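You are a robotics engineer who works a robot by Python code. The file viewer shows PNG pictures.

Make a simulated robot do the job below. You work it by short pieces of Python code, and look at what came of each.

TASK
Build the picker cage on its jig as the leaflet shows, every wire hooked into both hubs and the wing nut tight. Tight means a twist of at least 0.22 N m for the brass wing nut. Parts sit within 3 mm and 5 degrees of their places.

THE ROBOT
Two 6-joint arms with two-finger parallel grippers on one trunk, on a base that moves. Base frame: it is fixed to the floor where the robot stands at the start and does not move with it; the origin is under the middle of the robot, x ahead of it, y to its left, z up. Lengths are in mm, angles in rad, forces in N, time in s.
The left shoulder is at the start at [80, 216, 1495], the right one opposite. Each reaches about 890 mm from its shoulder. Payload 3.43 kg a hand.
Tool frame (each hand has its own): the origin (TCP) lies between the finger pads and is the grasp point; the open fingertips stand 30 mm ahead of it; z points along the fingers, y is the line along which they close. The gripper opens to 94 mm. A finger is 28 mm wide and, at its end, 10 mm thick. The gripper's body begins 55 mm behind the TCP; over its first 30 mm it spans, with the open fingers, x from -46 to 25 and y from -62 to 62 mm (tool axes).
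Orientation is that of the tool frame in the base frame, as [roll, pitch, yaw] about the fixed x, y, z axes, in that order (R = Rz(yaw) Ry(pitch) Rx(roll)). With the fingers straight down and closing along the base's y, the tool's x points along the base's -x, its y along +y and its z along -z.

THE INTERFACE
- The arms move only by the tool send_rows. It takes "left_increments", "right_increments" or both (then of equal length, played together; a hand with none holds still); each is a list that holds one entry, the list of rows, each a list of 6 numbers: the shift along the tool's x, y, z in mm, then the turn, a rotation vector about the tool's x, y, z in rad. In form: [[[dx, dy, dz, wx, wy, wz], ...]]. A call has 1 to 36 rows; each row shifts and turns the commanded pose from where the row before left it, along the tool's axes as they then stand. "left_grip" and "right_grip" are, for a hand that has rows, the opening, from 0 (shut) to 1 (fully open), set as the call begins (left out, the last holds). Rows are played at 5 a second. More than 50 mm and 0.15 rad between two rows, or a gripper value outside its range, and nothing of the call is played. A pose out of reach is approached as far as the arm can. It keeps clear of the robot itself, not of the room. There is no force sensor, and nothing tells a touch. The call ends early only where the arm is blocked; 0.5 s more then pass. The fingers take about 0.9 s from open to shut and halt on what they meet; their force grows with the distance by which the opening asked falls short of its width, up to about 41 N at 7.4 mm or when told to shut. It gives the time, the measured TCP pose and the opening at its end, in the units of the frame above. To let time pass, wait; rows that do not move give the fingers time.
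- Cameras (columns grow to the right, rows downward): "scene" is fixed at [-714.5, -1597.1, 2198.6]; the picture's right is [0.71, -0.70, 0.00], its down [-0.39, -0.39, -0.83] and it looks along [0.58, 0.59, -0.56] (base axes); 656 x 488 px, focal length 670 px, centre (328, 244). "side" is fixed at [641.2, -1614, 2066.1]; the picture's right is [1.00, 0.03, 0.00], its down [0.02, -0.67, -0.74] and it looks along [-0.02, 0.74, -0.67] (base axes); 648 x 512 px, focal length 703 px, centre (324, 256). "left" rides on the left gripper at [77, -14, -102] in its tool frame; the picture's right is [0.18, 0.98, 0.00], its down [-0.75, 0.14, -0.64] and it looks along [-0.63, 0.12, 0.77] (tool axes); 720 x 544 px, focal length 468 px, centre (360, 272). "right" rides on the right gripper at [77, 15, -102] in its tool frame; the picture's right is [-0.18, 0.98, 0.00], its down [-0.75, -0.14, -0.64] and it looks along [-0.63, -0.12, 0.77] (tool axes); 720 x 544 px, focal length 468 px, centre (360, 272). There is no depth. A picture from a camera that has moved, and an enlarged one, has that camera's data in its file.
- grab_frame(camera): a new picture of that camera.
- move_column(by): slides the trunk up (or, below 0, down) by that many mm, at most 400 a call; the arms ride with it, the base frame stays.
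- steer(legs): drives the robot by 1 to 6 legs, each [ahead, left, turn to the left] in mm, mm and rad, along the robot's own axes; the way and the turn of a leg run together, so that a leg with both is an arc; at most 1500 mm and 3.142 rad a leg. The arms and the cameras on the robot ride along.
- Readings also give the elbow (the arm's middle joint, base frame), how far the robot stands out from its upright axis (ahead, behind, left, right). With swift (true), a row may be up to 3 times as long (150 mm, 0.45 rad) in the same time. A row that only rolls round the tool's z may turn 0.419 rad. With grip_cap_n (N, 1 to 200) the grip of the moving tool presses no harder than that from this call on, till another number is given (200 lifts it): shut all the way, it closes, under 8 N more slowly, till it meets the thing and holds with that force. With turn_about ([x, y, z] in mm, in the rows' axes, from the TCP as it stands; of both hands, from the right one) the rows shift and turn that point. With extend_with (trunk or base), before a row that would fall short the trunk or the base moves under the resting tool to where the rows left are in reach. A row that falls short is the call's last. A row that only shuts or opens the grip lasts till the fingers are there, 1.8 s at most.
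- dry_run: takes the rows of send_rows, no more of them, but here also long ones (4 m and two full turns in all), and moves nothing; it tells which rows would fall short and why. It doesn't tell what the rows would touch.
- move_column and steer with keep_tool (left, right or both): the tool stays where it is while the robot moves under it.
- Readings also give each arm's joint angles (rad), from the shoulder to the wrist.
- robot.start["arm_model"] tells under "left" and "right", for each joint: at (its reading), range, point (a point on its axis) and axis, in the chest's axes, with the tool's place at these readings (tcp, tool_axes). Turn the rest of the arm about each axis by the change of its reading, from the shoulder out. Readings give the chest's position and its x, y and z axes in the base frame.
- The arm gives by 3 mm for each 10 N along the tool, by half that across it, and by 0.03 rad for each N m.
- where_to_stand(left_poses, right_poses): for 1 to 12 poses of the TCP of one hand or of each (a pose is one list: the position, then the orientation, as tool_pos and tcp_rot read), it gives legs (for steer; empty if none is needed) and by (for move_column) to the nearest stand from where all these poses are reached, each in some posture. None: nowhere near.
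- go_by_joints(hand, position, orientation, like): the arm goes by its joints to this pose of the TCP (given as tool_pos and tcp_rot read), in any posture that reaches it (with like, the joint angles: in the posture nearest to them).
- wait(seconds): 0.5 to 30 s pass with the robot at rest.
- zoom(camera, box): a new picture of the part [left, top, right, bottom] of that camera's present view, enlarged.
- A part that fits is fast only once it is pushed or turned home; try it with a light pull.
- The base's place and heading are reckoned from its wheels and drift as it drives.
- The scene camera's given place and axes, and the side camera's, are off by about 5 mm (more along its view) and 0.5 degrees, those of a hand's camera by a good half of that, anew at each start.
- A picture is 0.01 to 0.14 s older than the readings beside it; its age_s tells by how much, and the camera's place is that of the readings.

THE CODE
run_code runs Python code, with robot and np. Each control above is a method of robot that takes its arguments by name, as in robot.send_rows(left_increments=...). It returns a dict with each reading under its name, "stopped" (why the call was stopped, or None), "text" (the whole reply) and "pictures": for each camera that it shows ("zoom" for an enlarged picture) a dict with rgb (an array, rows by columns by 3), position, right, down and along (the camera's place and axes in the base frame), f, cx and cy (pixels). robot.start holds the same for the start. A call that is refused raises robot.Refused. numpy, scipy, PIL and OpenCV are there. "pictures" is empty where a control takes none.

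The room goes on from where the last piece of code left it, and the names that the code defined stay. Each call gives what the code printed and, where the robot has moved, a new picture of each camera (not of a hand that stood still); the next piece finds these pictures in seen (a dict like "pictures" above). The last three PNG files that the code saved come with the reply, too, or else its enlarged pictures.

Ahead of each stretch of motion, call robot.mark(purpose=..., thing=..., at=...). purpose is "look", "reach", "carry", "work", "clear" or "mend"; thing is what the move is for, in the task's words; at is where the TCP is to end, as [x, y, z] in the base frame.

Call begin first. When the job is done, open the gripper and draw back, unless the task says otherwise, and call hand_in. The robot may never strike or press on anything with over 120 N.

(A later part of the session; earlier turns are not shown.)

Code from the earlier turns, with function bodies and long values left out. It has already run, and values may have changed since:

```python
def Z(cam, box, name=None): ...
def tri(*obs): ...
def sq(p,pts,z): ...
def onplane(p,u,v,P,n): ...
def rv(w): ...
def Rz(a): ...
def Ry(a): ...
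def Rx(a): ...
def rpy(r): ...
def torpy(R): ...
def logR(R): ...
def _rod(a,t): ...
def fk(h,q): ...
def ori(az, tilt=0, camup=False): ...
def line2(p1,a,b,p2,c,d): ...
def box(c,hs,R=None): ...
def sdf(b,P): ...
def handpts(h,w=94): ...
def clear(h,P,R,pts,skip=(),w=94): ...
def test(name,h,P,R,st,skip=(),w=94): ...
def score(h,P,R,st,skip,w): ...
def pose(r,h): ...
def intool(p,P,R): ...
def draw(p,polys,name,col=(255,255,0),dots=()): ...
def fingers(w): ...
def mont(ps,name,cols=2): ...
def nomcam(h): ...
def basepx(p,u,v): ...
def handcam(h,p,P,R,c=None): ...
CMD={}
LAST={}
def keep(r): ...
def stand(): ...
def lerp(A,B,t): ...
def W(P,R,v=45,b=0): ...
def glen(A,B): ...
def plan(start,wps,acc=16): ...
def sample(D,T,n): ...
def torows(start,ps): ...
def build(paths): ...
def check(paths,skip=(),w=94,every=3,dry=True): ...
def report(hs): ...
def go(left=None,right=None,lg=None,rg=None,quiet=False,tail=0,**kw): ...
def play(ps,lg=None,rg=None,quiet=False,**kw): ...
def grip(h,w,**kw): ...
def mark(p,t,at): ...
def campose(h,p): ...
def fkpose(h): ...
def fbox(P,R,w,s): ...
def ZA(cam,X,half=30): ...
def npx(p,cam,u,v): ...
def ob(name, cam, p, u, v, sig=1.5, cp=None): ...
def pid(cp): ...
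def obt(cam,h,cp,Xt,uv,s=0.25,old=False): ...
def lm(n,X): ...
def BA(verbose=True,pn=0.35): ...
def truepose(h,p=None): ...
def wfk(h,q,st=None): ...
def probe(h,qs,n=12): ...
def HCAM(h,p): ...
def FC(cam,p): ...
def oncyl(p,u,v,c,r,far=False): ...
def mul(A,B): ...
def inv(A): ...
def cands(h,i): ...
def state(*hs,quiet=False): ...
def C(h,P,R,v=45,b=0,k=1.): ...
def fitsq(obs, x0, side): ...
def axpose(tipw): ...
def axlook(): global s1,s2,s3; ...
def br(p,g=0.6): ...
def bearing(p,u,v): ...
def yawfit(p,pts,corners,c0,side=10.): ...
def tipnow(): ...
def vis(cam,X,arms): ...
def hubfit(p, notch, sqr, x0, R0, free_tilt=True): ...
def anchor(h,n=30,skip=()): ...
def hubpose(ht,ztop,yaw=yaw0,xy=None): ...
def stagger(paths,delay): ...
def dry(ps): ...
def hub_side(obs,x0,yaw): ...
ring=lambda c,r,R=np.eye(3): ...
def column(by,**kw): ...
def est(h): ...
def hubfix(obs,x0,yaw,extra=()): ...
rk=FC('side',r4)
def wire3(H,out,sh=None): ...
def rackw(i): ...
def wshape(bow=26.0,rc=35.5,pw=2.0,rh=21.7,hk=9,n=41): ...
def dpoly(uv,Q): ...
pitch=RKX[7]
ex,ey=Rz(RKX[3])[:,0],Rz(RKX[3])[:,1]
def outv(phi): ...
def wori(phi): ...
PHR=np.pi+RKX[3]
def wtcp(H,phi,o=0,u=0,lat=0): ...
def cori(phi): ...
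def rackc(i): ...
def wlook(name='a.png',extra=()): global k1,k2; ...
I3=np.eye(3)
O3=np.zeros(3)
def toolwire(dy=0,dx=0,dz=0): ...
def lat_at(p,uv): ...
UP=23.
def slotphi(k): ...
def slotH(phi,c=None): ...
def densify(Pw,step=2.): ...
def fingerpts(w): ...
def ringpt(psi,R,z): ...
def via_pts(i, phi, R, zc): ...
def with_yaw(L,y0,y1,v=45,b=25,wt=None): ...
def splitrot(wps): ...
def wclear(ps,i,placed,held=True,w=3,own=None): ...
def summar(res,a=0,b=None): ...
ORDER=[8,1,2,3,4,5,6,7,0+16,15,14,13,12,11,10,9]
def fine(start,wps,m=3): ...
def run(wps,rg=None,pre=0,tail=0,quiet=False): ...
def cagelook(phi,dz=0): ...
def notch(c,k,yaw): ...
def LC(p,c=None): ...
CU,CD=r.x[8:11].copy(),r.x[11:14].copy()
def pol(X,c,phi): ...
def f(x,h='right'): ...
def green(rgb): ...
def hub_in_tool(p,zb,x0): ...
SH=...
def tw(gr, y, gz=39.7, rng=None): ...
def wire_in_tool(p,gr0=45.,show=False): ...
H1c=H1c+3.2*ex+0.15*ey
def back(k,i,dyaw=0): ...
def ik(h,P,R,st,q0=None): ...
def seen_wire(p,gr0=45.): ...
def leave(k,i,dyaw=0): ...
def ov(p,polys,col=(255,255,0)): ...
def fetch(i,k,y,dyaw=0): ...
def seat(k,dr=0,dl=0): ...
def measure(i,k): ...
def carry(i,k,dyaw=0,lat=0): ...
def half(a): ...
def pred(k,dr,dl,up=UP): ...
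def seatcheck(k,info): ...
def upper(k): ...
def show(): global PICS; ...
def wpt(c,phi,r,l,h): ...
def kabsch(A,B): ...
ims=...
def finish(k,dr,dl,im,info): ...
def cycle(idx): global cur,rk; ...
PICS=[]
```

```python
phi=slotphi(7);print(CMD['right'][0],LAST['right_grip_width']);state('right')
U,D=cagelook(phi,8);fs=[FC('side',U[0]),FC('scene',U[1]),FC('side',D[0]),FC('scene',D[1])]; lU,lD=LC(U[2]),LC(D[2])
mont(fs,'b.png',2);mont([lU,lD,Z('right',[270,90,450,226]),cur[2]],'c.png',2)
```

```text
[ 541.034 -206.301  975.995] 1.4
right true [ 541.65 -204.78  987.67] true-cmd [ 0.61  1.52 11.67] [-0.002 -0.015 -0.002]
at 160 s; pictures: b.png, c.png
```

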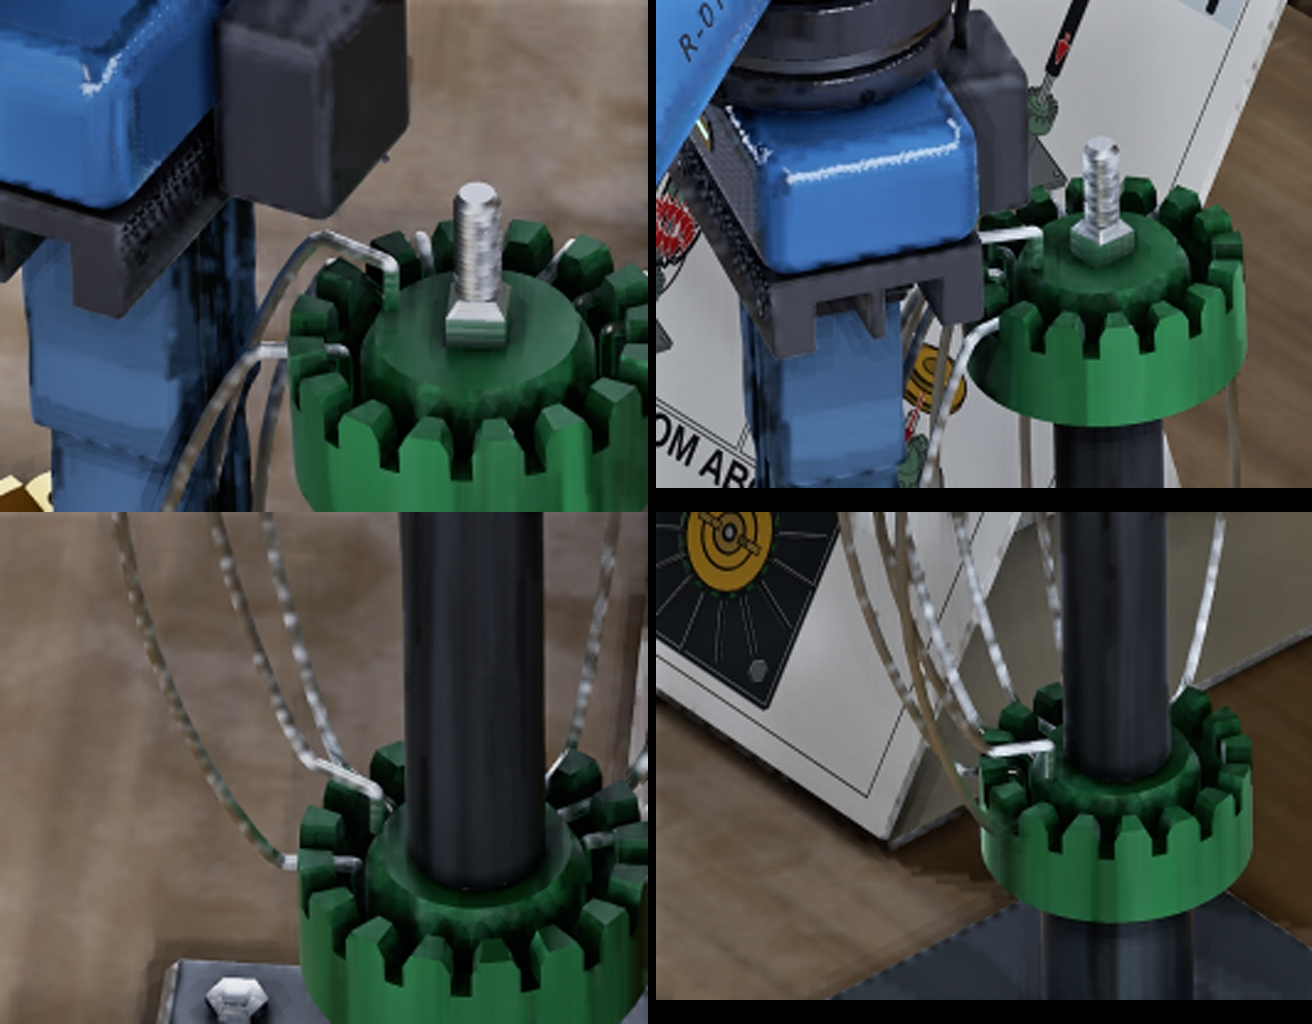

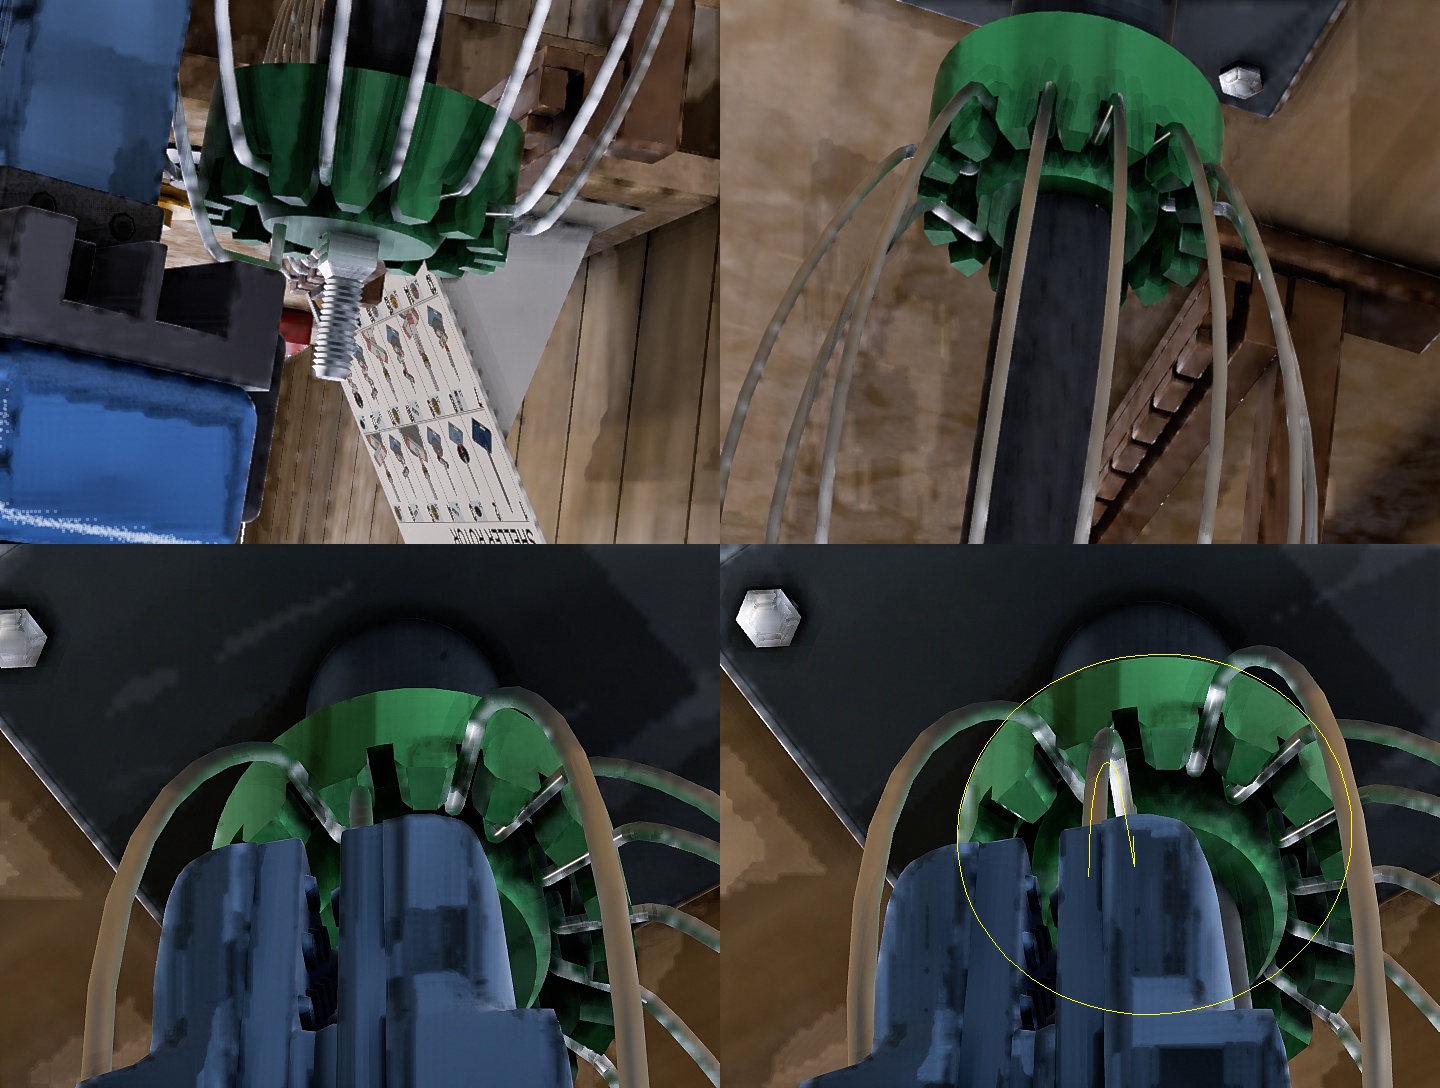

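```python
def rep(L):
    out=[]
    for nm,obs,c in L:
        X,r=tri(*obs);out.append(X);print(nm,pol(X,c,phi),r)
    return np.array(out)
m0=rep([('U hook end',[(fs[0],391,311),(lU,279,225)],CU),('U hook corner',[(fs[0],391,262),(fs[1],380,233),(lU,279,263)],CU),('U outer',[(fs[0],322,233),(lU,218,256)],CU),
 ('D outer',[(fs[2],308,250),(fs[3],331,238),(lD,206,205)],CD),('D hook corner',[(fs[2],378,280),(fs[3],392,234),(lD,260,238)],CD)])
P,R=CMD['right'];mark('mend','wire 8',P+[0,0,20])
run([W(P+[0,0,20],R,6)],quiet=True);state('right')
U,D=cagelook(phi,16);fs=[FC('side',U[0]),FC('scene',U[1]),FC('side',D[0]),FC('scene',D[1])]; lU,lD=LC(U[2]),LC(D[2])
mont(fs,'b.png',2);mont([lU,lD,Z('right',[270,90,450,226])],'c.png',2)
```

```text
U hook end [16.97  1.2   6.59] [0.68, 0.68]
U hook corner [17.59 -1.13 14.56] [1.18, 0.37, 1.08]
U outer [31.27 -1.77 16.04] [0.88, 0.88]
D outer [31.64  2.9  16.51] [0.55, 0.34, 0.69]
D hook corner [17.05  4.29 15.79] [0.22, 0.59, 0.77]
right true [ 539.92 -206.36  998.28] true-cmd [-1.12 -0.06  2.28] [ 0.001  0.001 -0.001]
at 161 s; pictures: scene, right, side, b.png, c.png
```

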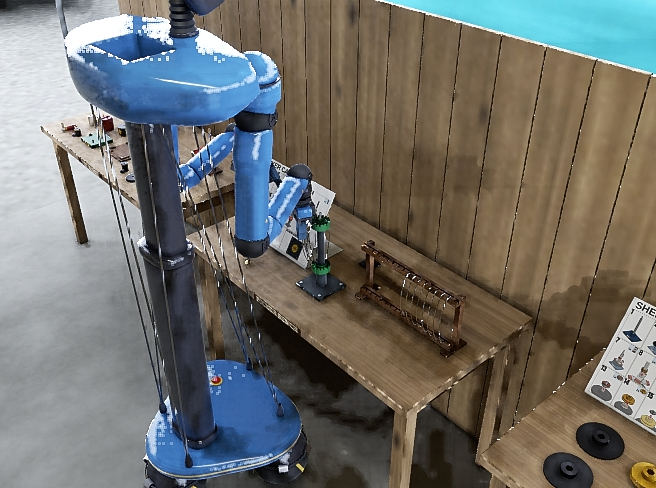

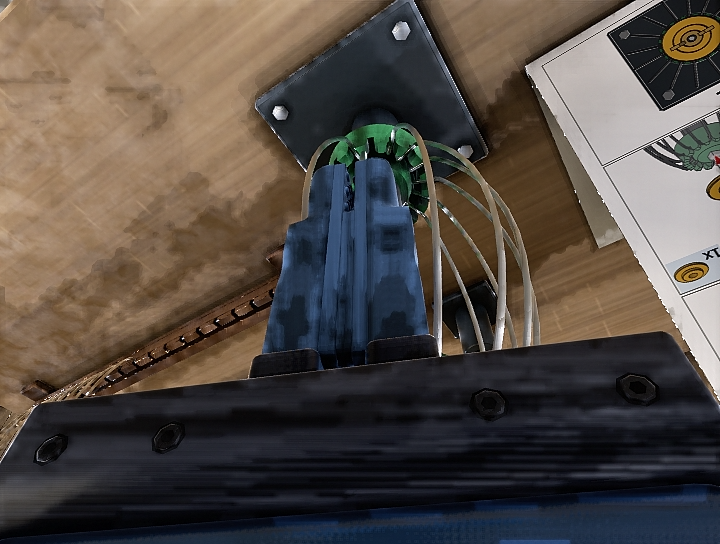

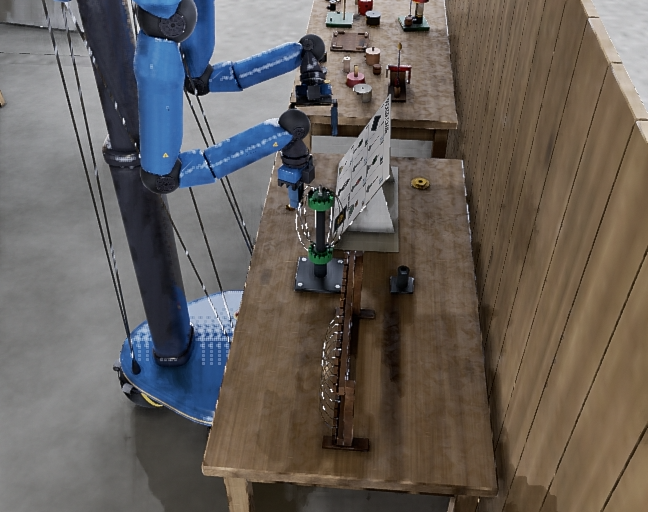

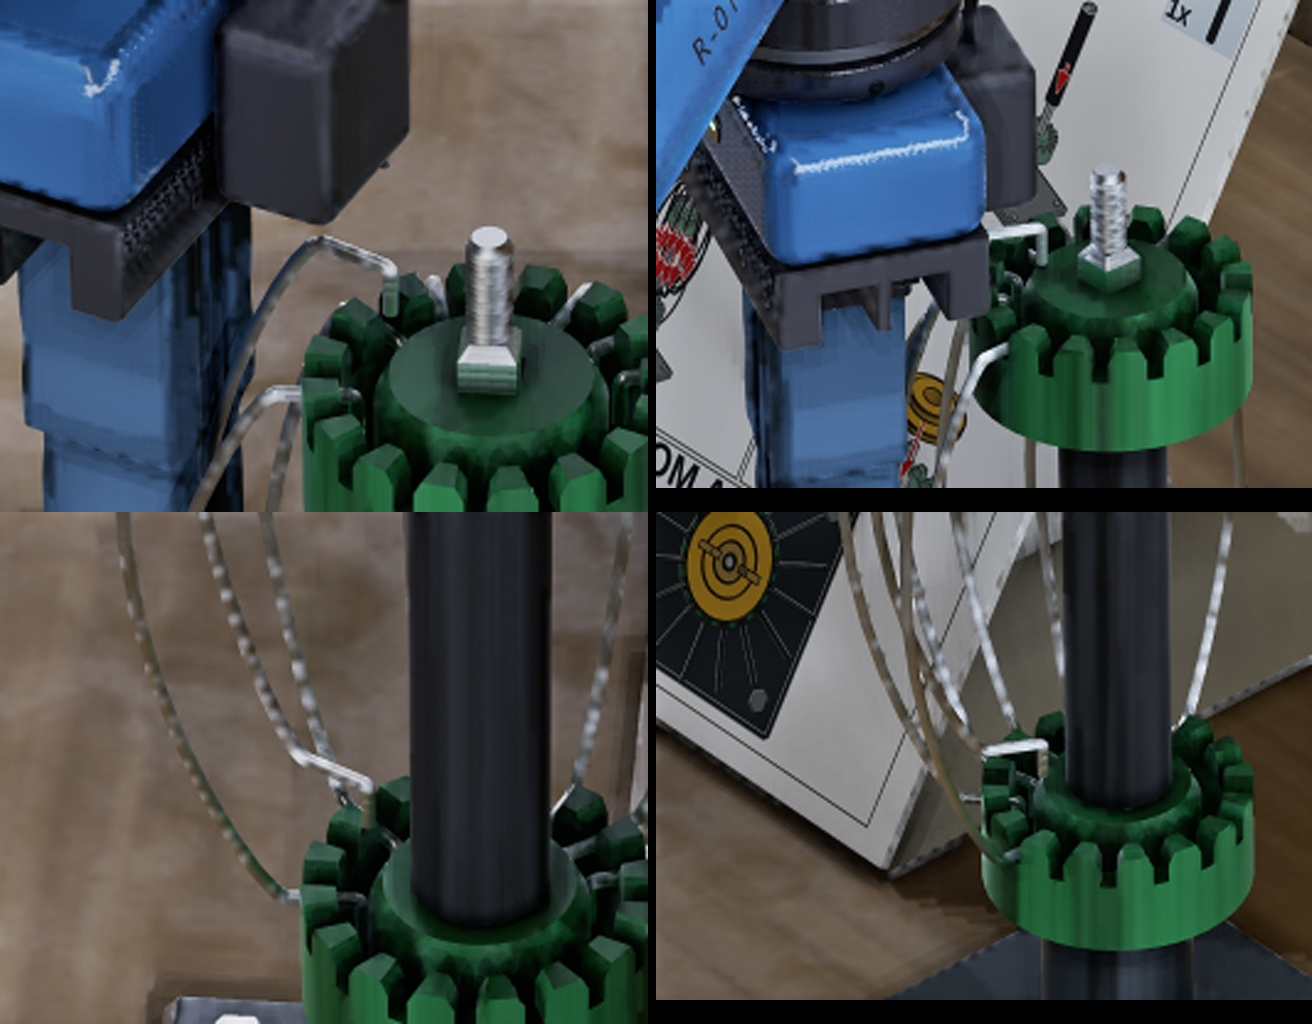

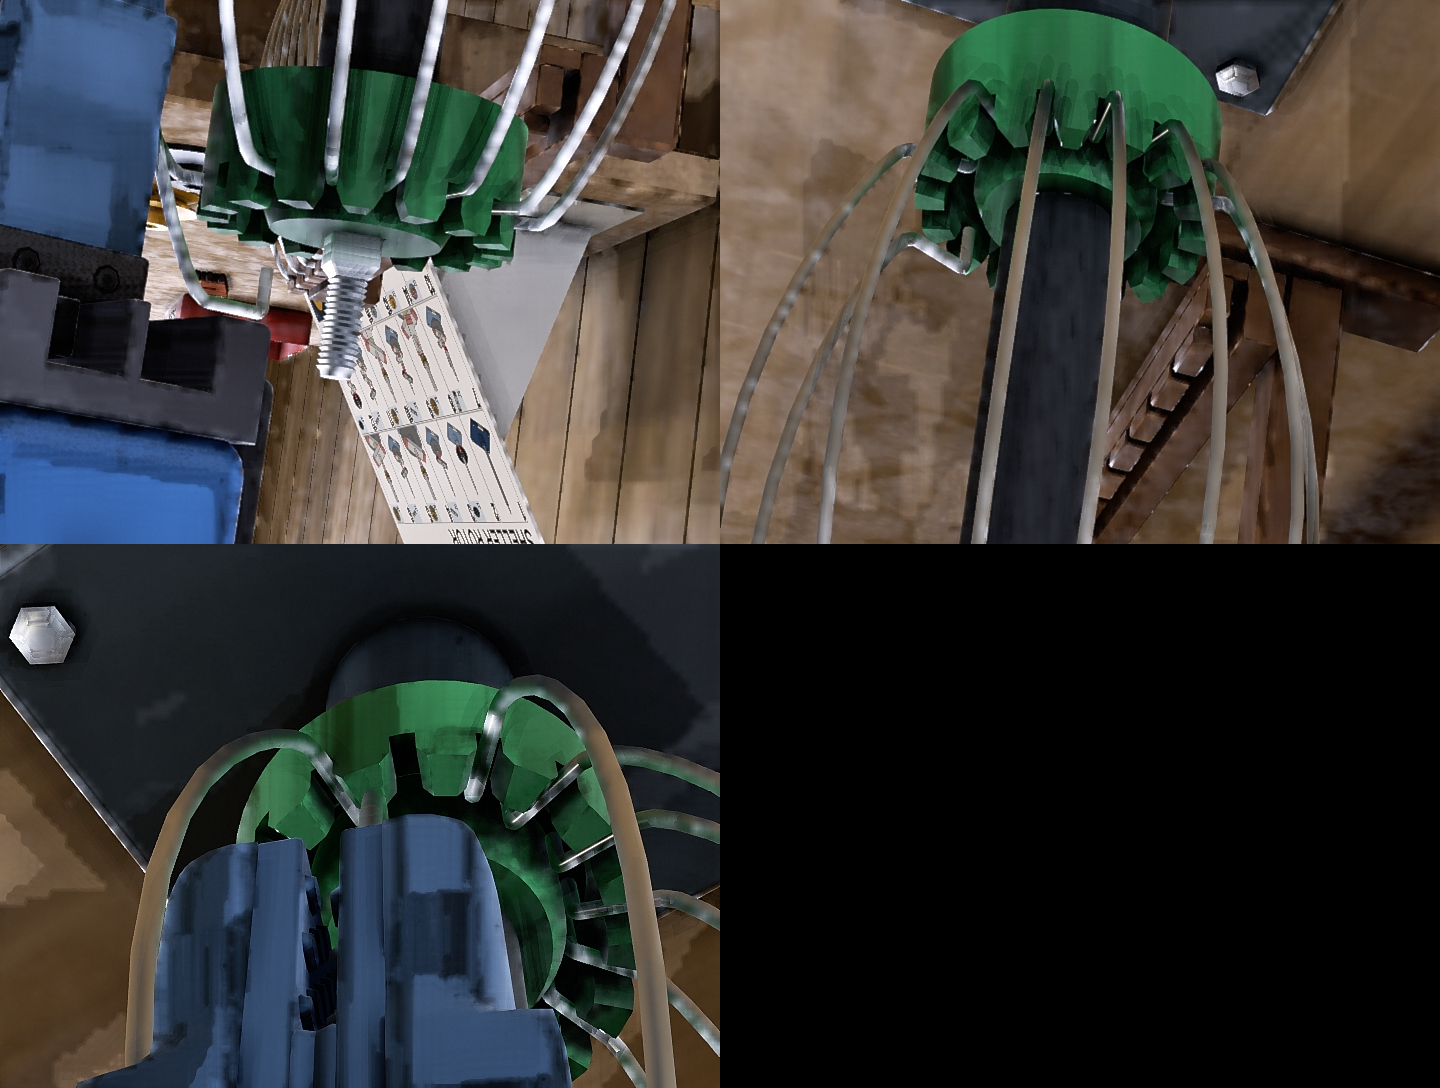

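```python
m0=rep([('U hook end',[(fs[0],390,315),(fs[1],386,264),(lU,266,268)],CU),('U hook corner',[(fs[0],390,267),(fs[1],386,229),(lU,261,314)],CU),('U outer',[(fs[0],320,239),(lU,200,299)],CU),
 ('D outer',[(fs[2],300,246),(fs[3],329,239),(lD,186,238)],CD),('D hook corner',[(fs[2],368,273),(fs[3],386,232),(lD,243,269)],CD),('D hook end',[(fs[2],368,316),(fs[3],386,265),(lD,249,228)],CD)])
e=est('right');print(np.round((m0-e[0])@e[1],2))
print(np.round((np.array([CU,CD])-e[0])@e[1],2))
```

```text
U hook end [17.13  2.23 15.52] [0.14, 0.19, 0.12]
U hook corner [17.08  1.89 24.8 ] [0.4, 0.27, 0.2]
U outer [31.84 -0.32 24.63] [0.09, 0.09]
D outer [33.24  3.69 25.39] [0.22, 0.65, 0.69]
D hook corner [19.2   4.2  24.84] [0.3, 0.34, 0.19]
D hook end [19.18  4.35 15.26] [0.15, 0.22, 0.13]
[[-50.27  -3.74 -36.37]
 [-50.33  -3.4  -45.65]
 [-35.57  -1.2  -45.51]
 [-33.23  -4.9  130.17]
 [-47.27  -5.4  130.74]
 [-47.27  -5.55 140.32]]
[[-67.37  -1.5  -27.31]
 [-66.43  -1.19 149.12]]
at 161 s; pictures: none, as the robot has not moved
```

```python
def wantpts(phi,up): return np.array([wpt(CU,phi,21.9,0,up-9.3),wpt(CU,phi,21.9,0,up),wpt(CU,phi,36.3,0,up),wpt(CD,phi,36.3,0,up+.4),wpt(CD,phi,21.9,0,up+.4),wpt(CD,phi,21.9,0,up-8.9)])
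want=wantpts(phi,22)
Rk,tk=kabsch(m0,want);print(np.degrees(logR(Rk)),np.round(m0@Rk.T+tk-want,2))
w=logR(Rk);print(w)
P,R=CMD['right'];P2,R2=Rk@P+tk,Rk@R;print(P,P2,(P2-P)@R)
mark('mend','wire 8',P2)
run([W(P2,R2,5)],quiet=True);state('right')
def look4(k,up,extra=True):
    global U,D,fs,lU,lD
    phi=slotphi(k);U,D=cagelook(phi,up*0.7);fs=[FC('side',U[0]),FC('scene',U[1]),FC('side',D[0]),FC('scene',D[1])]; lU,lD=LC(U[2]),LC(D[2])
    pw=pred(k,0,0,up)
    mont([ov(c,[pw]) for c in fs],'b.png',2);mont([ov(lU,[pw]),ov(lD,[pw]),Z('right',[270,90,450,226])],'c.png',2)
look4(7,22)
```

```text
[ 0.62  -0.932  5.554] [[ 0.03 -0.44  0.23]
 [ 0.04 -0.24  0.22]
 [-0.08  0.68 -0.07]
 [-0.06 -0.61  0.24]
 [-0.02  0.33 -0.17]
 [ 0.09  0.29 -0.45]]
[ 0.011 -0.016  0.097]
[ 541.034 -206.301  995.995] [ 536.135 -206.539  992.938] [ 4.318 -2.34   3.046]
right true [ 535.49 -207.56  994.28] true-cmd [-0.64 -1.02  1.34] [ 0.005  0.006 -0.004]
at 162 s; pictures: scene, right, side, b.png, c.png
```

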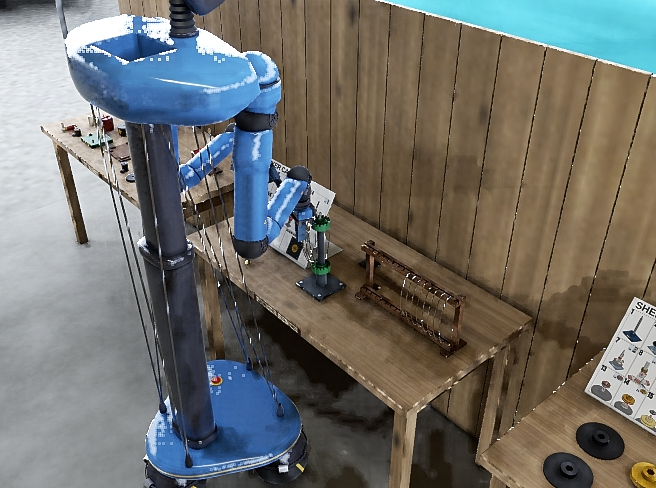

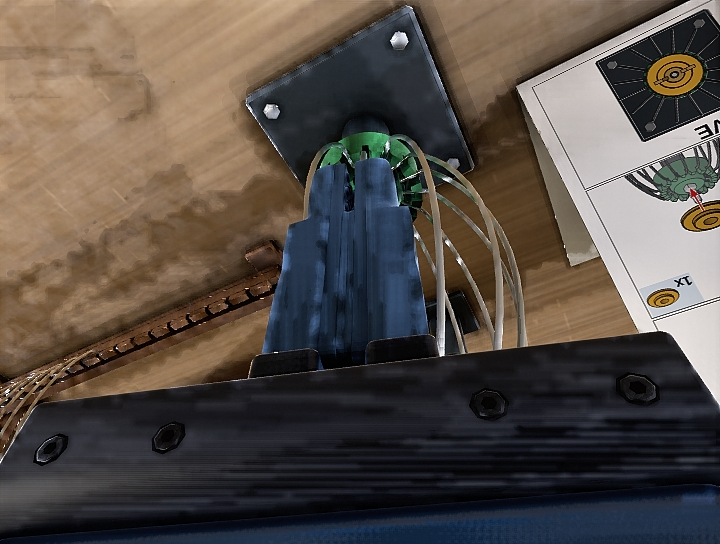

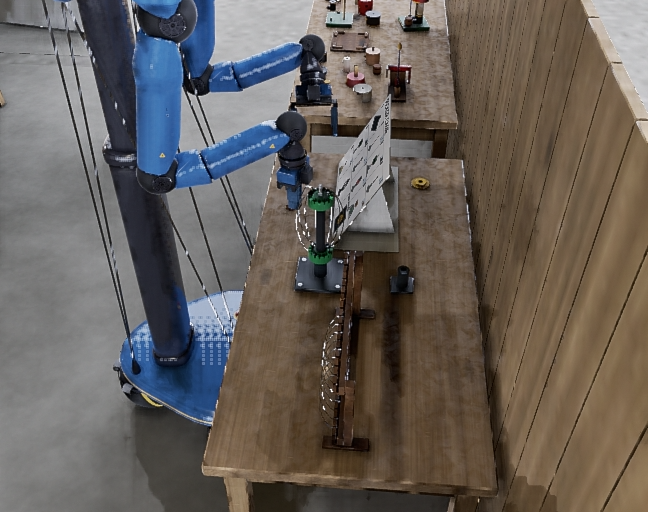

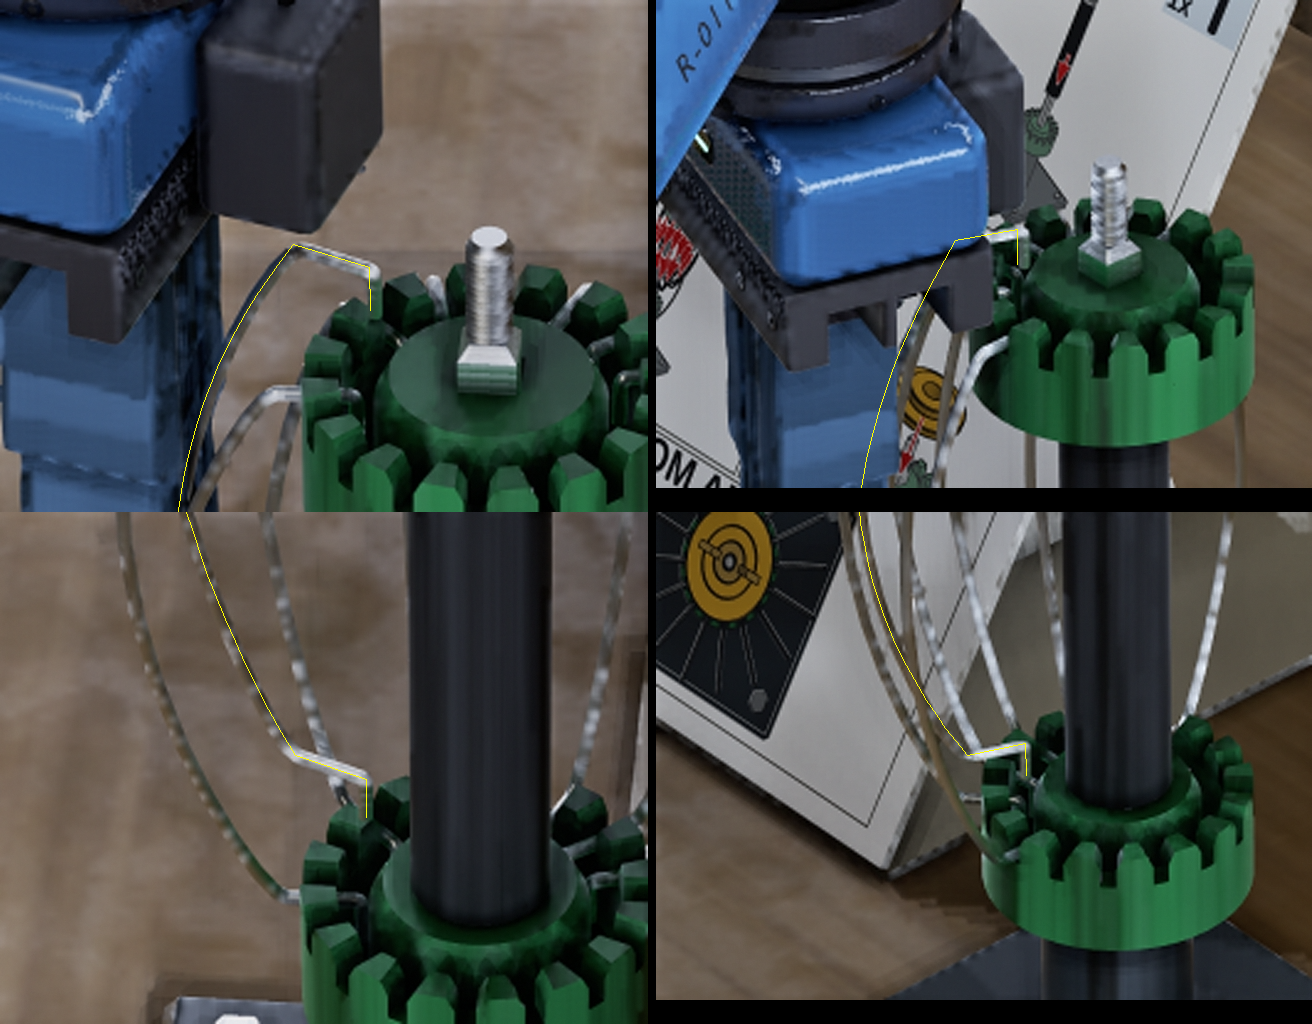

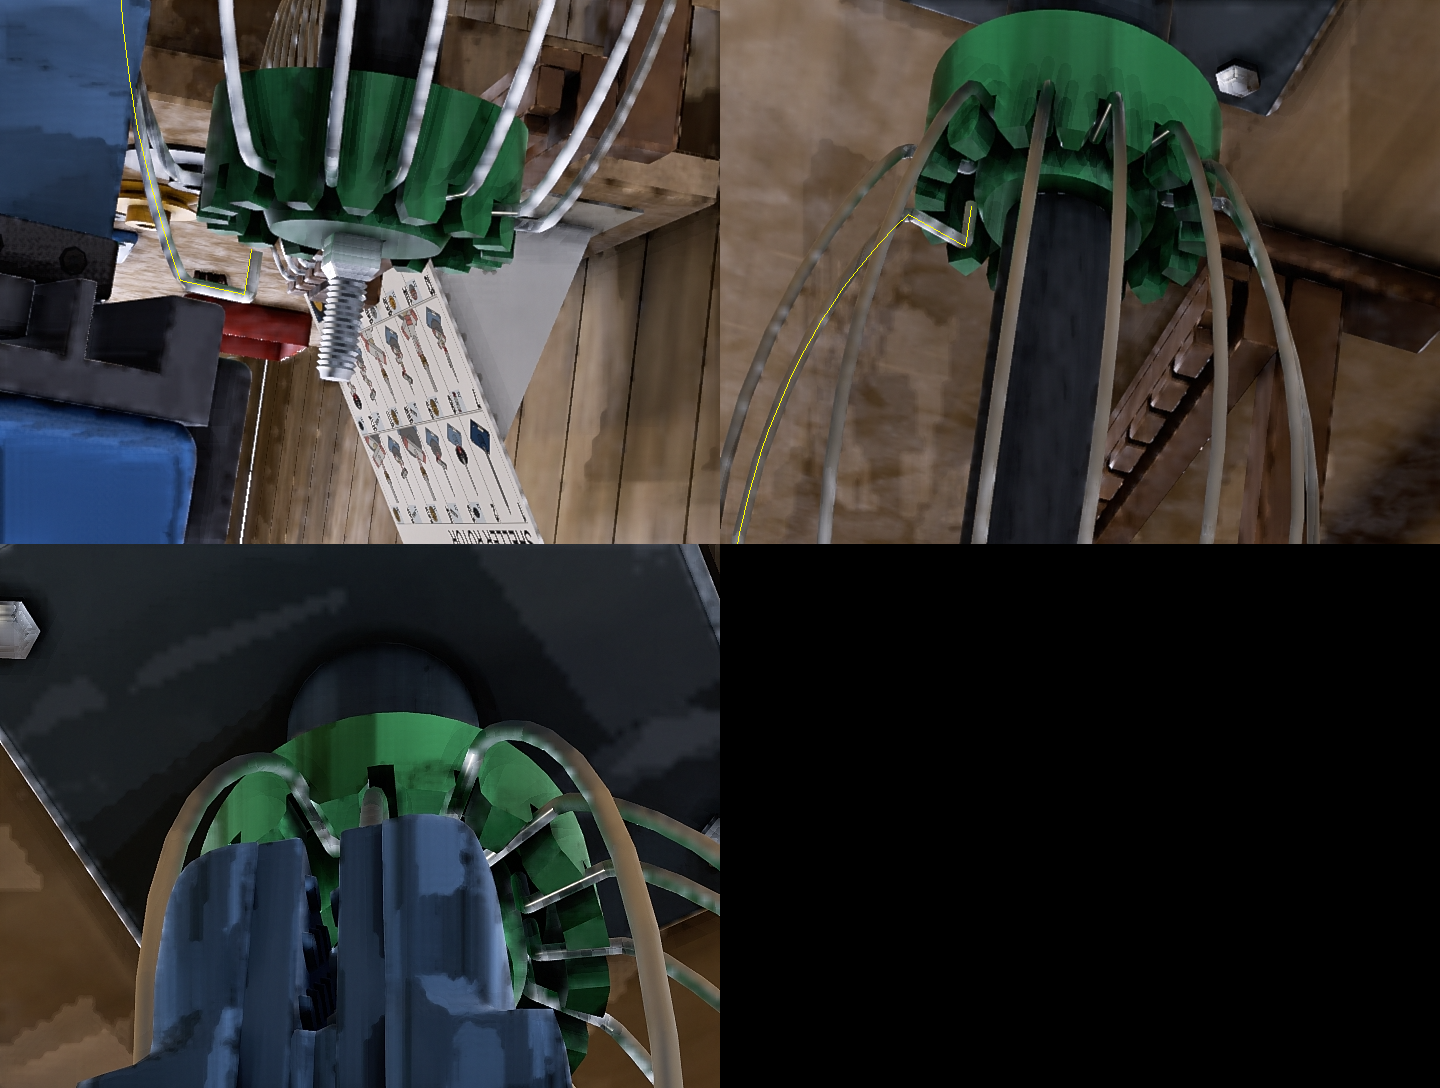

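```python
P,R=CMD['right'];P=P+0.7*outv(phi);mark('mend','wire 8',P+[0,0,-23])
run([W(P+[0,0,-4],R,4,1.5),W(P+[0,0,-17],R,4),W(P+[0,0,-23],R,3)],quiet=True);state('right');print(est('right')[0]-CMD['right'][0],LAST['right_grip_width'])
look4(7,0)
```

```text
right true [ 535.56 -205.66  972.33] true-cmd [0.06 0.57 2.39] [-0.001  0.003 -0.005]
[0.636 0.453 2.655] 1.3
at 164 s; pictures: scene, right, side, b.png, c.png
```

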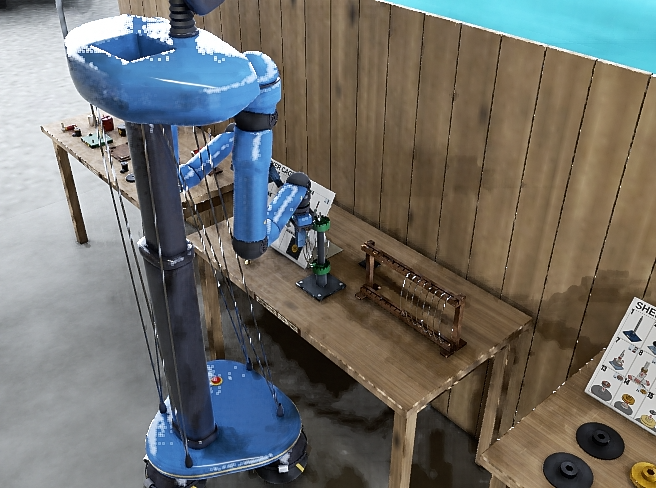

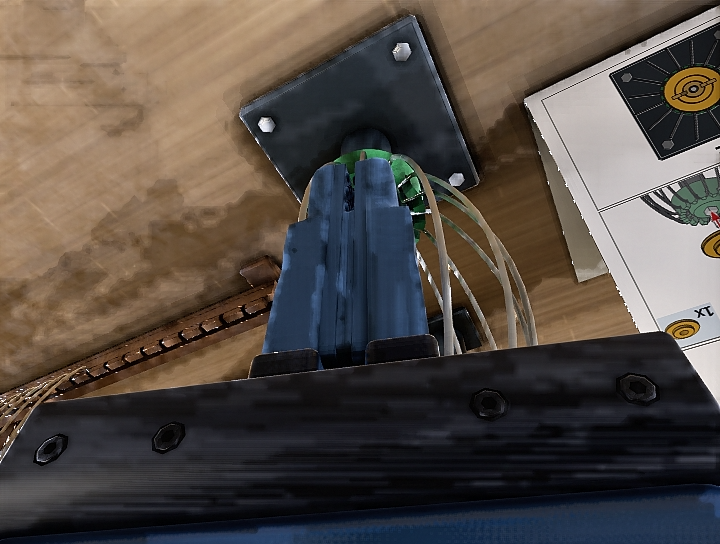

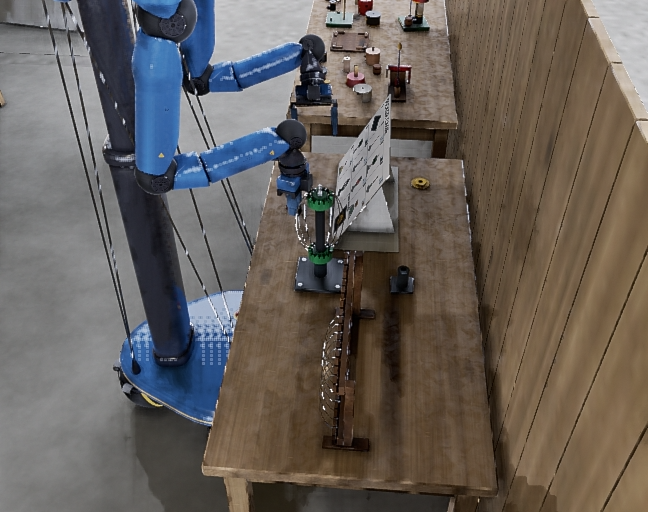

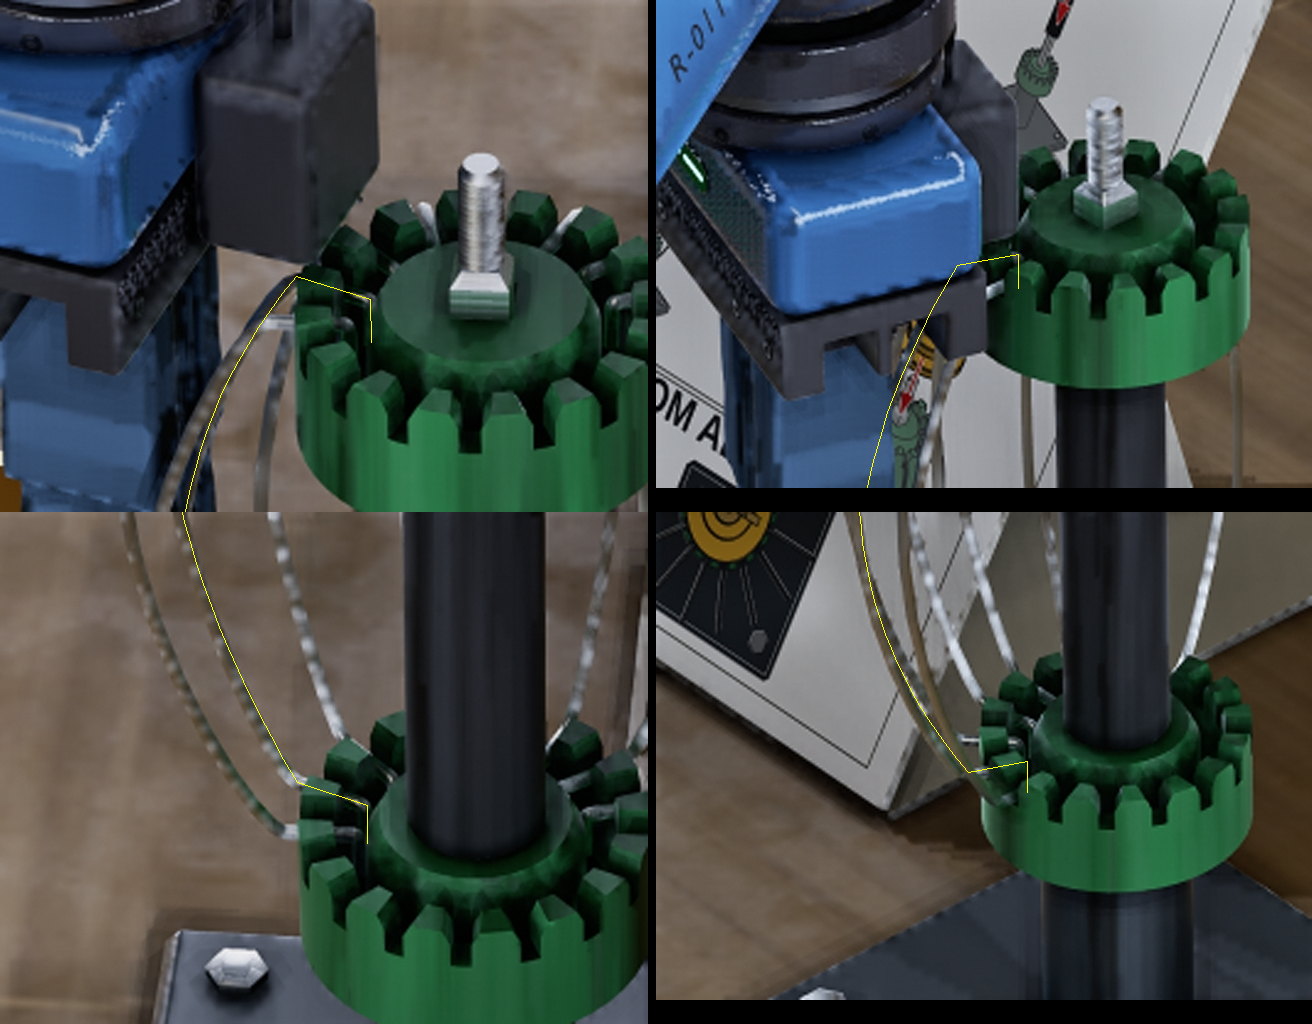

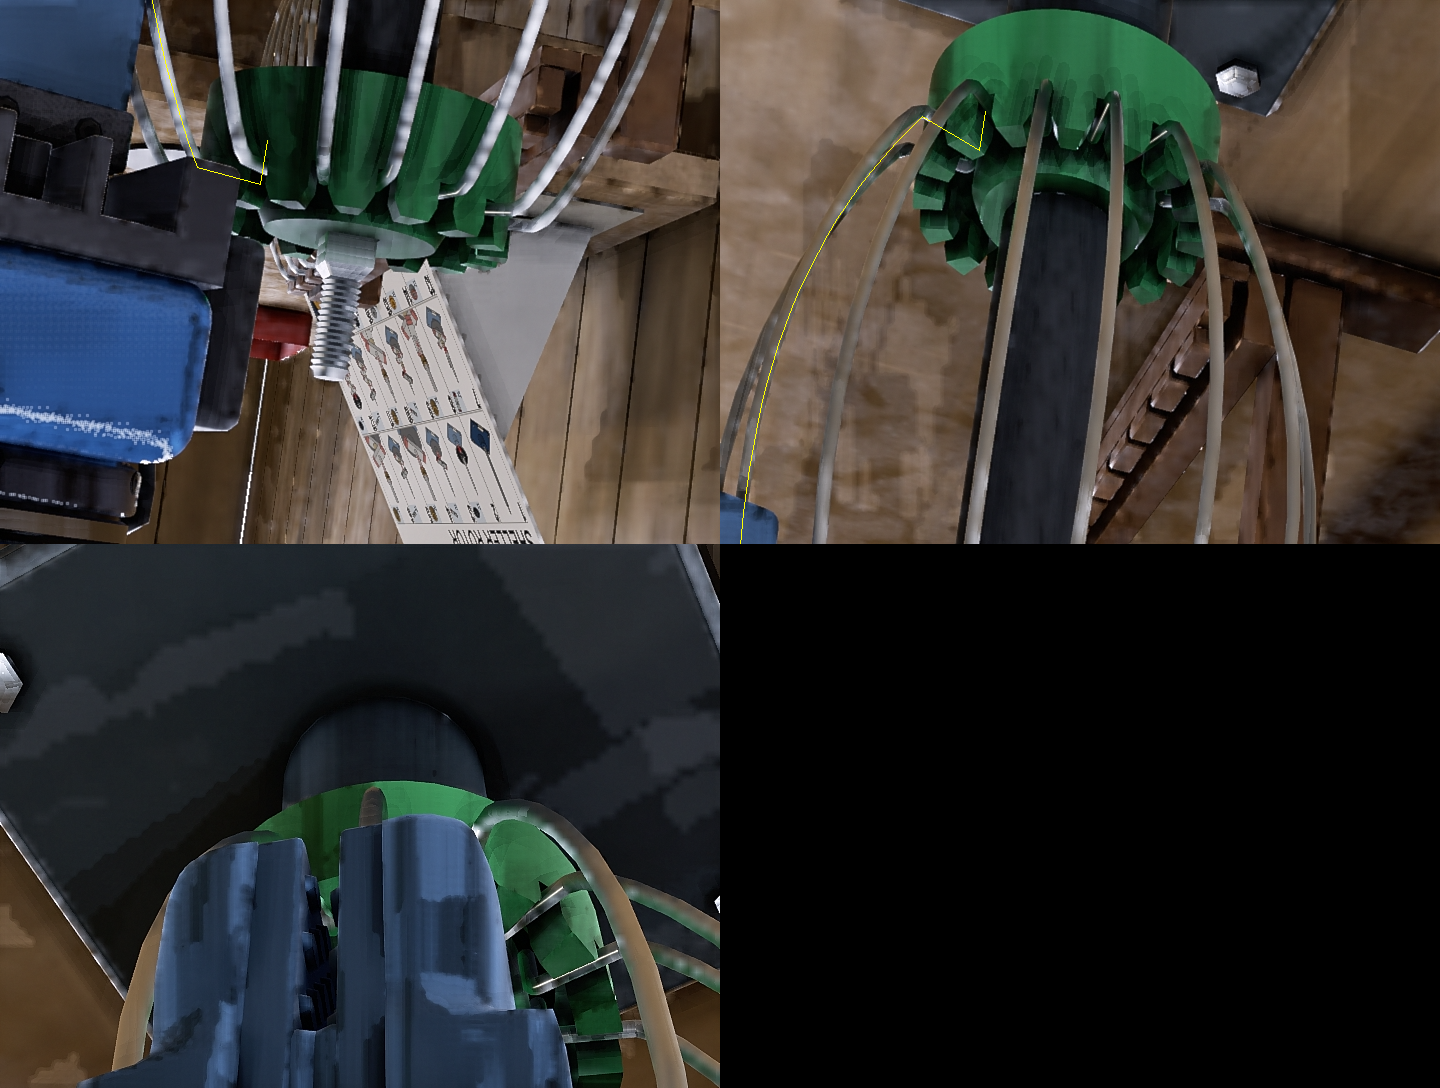

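```python
GR=43.8
def nextwire(idx):
    global cur,rk
    kprev,k,i=ORDER[idx-1],ORDER[idx],idx+1
    p,y,s=leave(kprev,i);state('right',quiet=True);e=est('right');print('  arm err (tool axes)',np.round((e[0]-CMD['right'][0])@CMD['right'][1],2));rk=(p,y,s)
    if not(s>1.35 and abs(y)<=0.85):
        mont([p,ov(handcam('right',p,O3,I3),[tw(43,0)[25:]+[0,y,0]])],'a.png',2);print('LOOK AT RACK');return
    cur=fetch(i,k,y);view(k)
def view(k,up=None):
    global U,D,fs,lU,lD
    state('right',quiet=True);dr,dl=cur[:2]
    if up is None: up=UP+0.8
    phi=slotphi(k);U,D=cagelook(phi,up*0.7);fs=[FC('side',U[0]),FC('scene',U[1]),FC('side',D[0]),FC('scene',D[1])]; lU,lD=LC(U[2]),LC(D[2])
    pw=pred(k,0,0,up)
    mont([ov(c,[pw]) for c in fs],'b.png',2);mont([ov(lU,[pw]),ov(lD,[pw]),cur[2]],'c.png',2)
PICS=[]
nextwire(8)
```

```text
wire 9 lateral 0.1 score 3.25 w 8.9
  arm err (tool axes) [ 1.17  0.03 -0.83]
wire 9 slot 16 w 5.1 hub [-2.22 14.04] 0.11 wire 42.1 0.6 0.73 -> move out 61.68, tool y 13.44
at 176 s; pictures: scene, right, side, b.png, c.png
```

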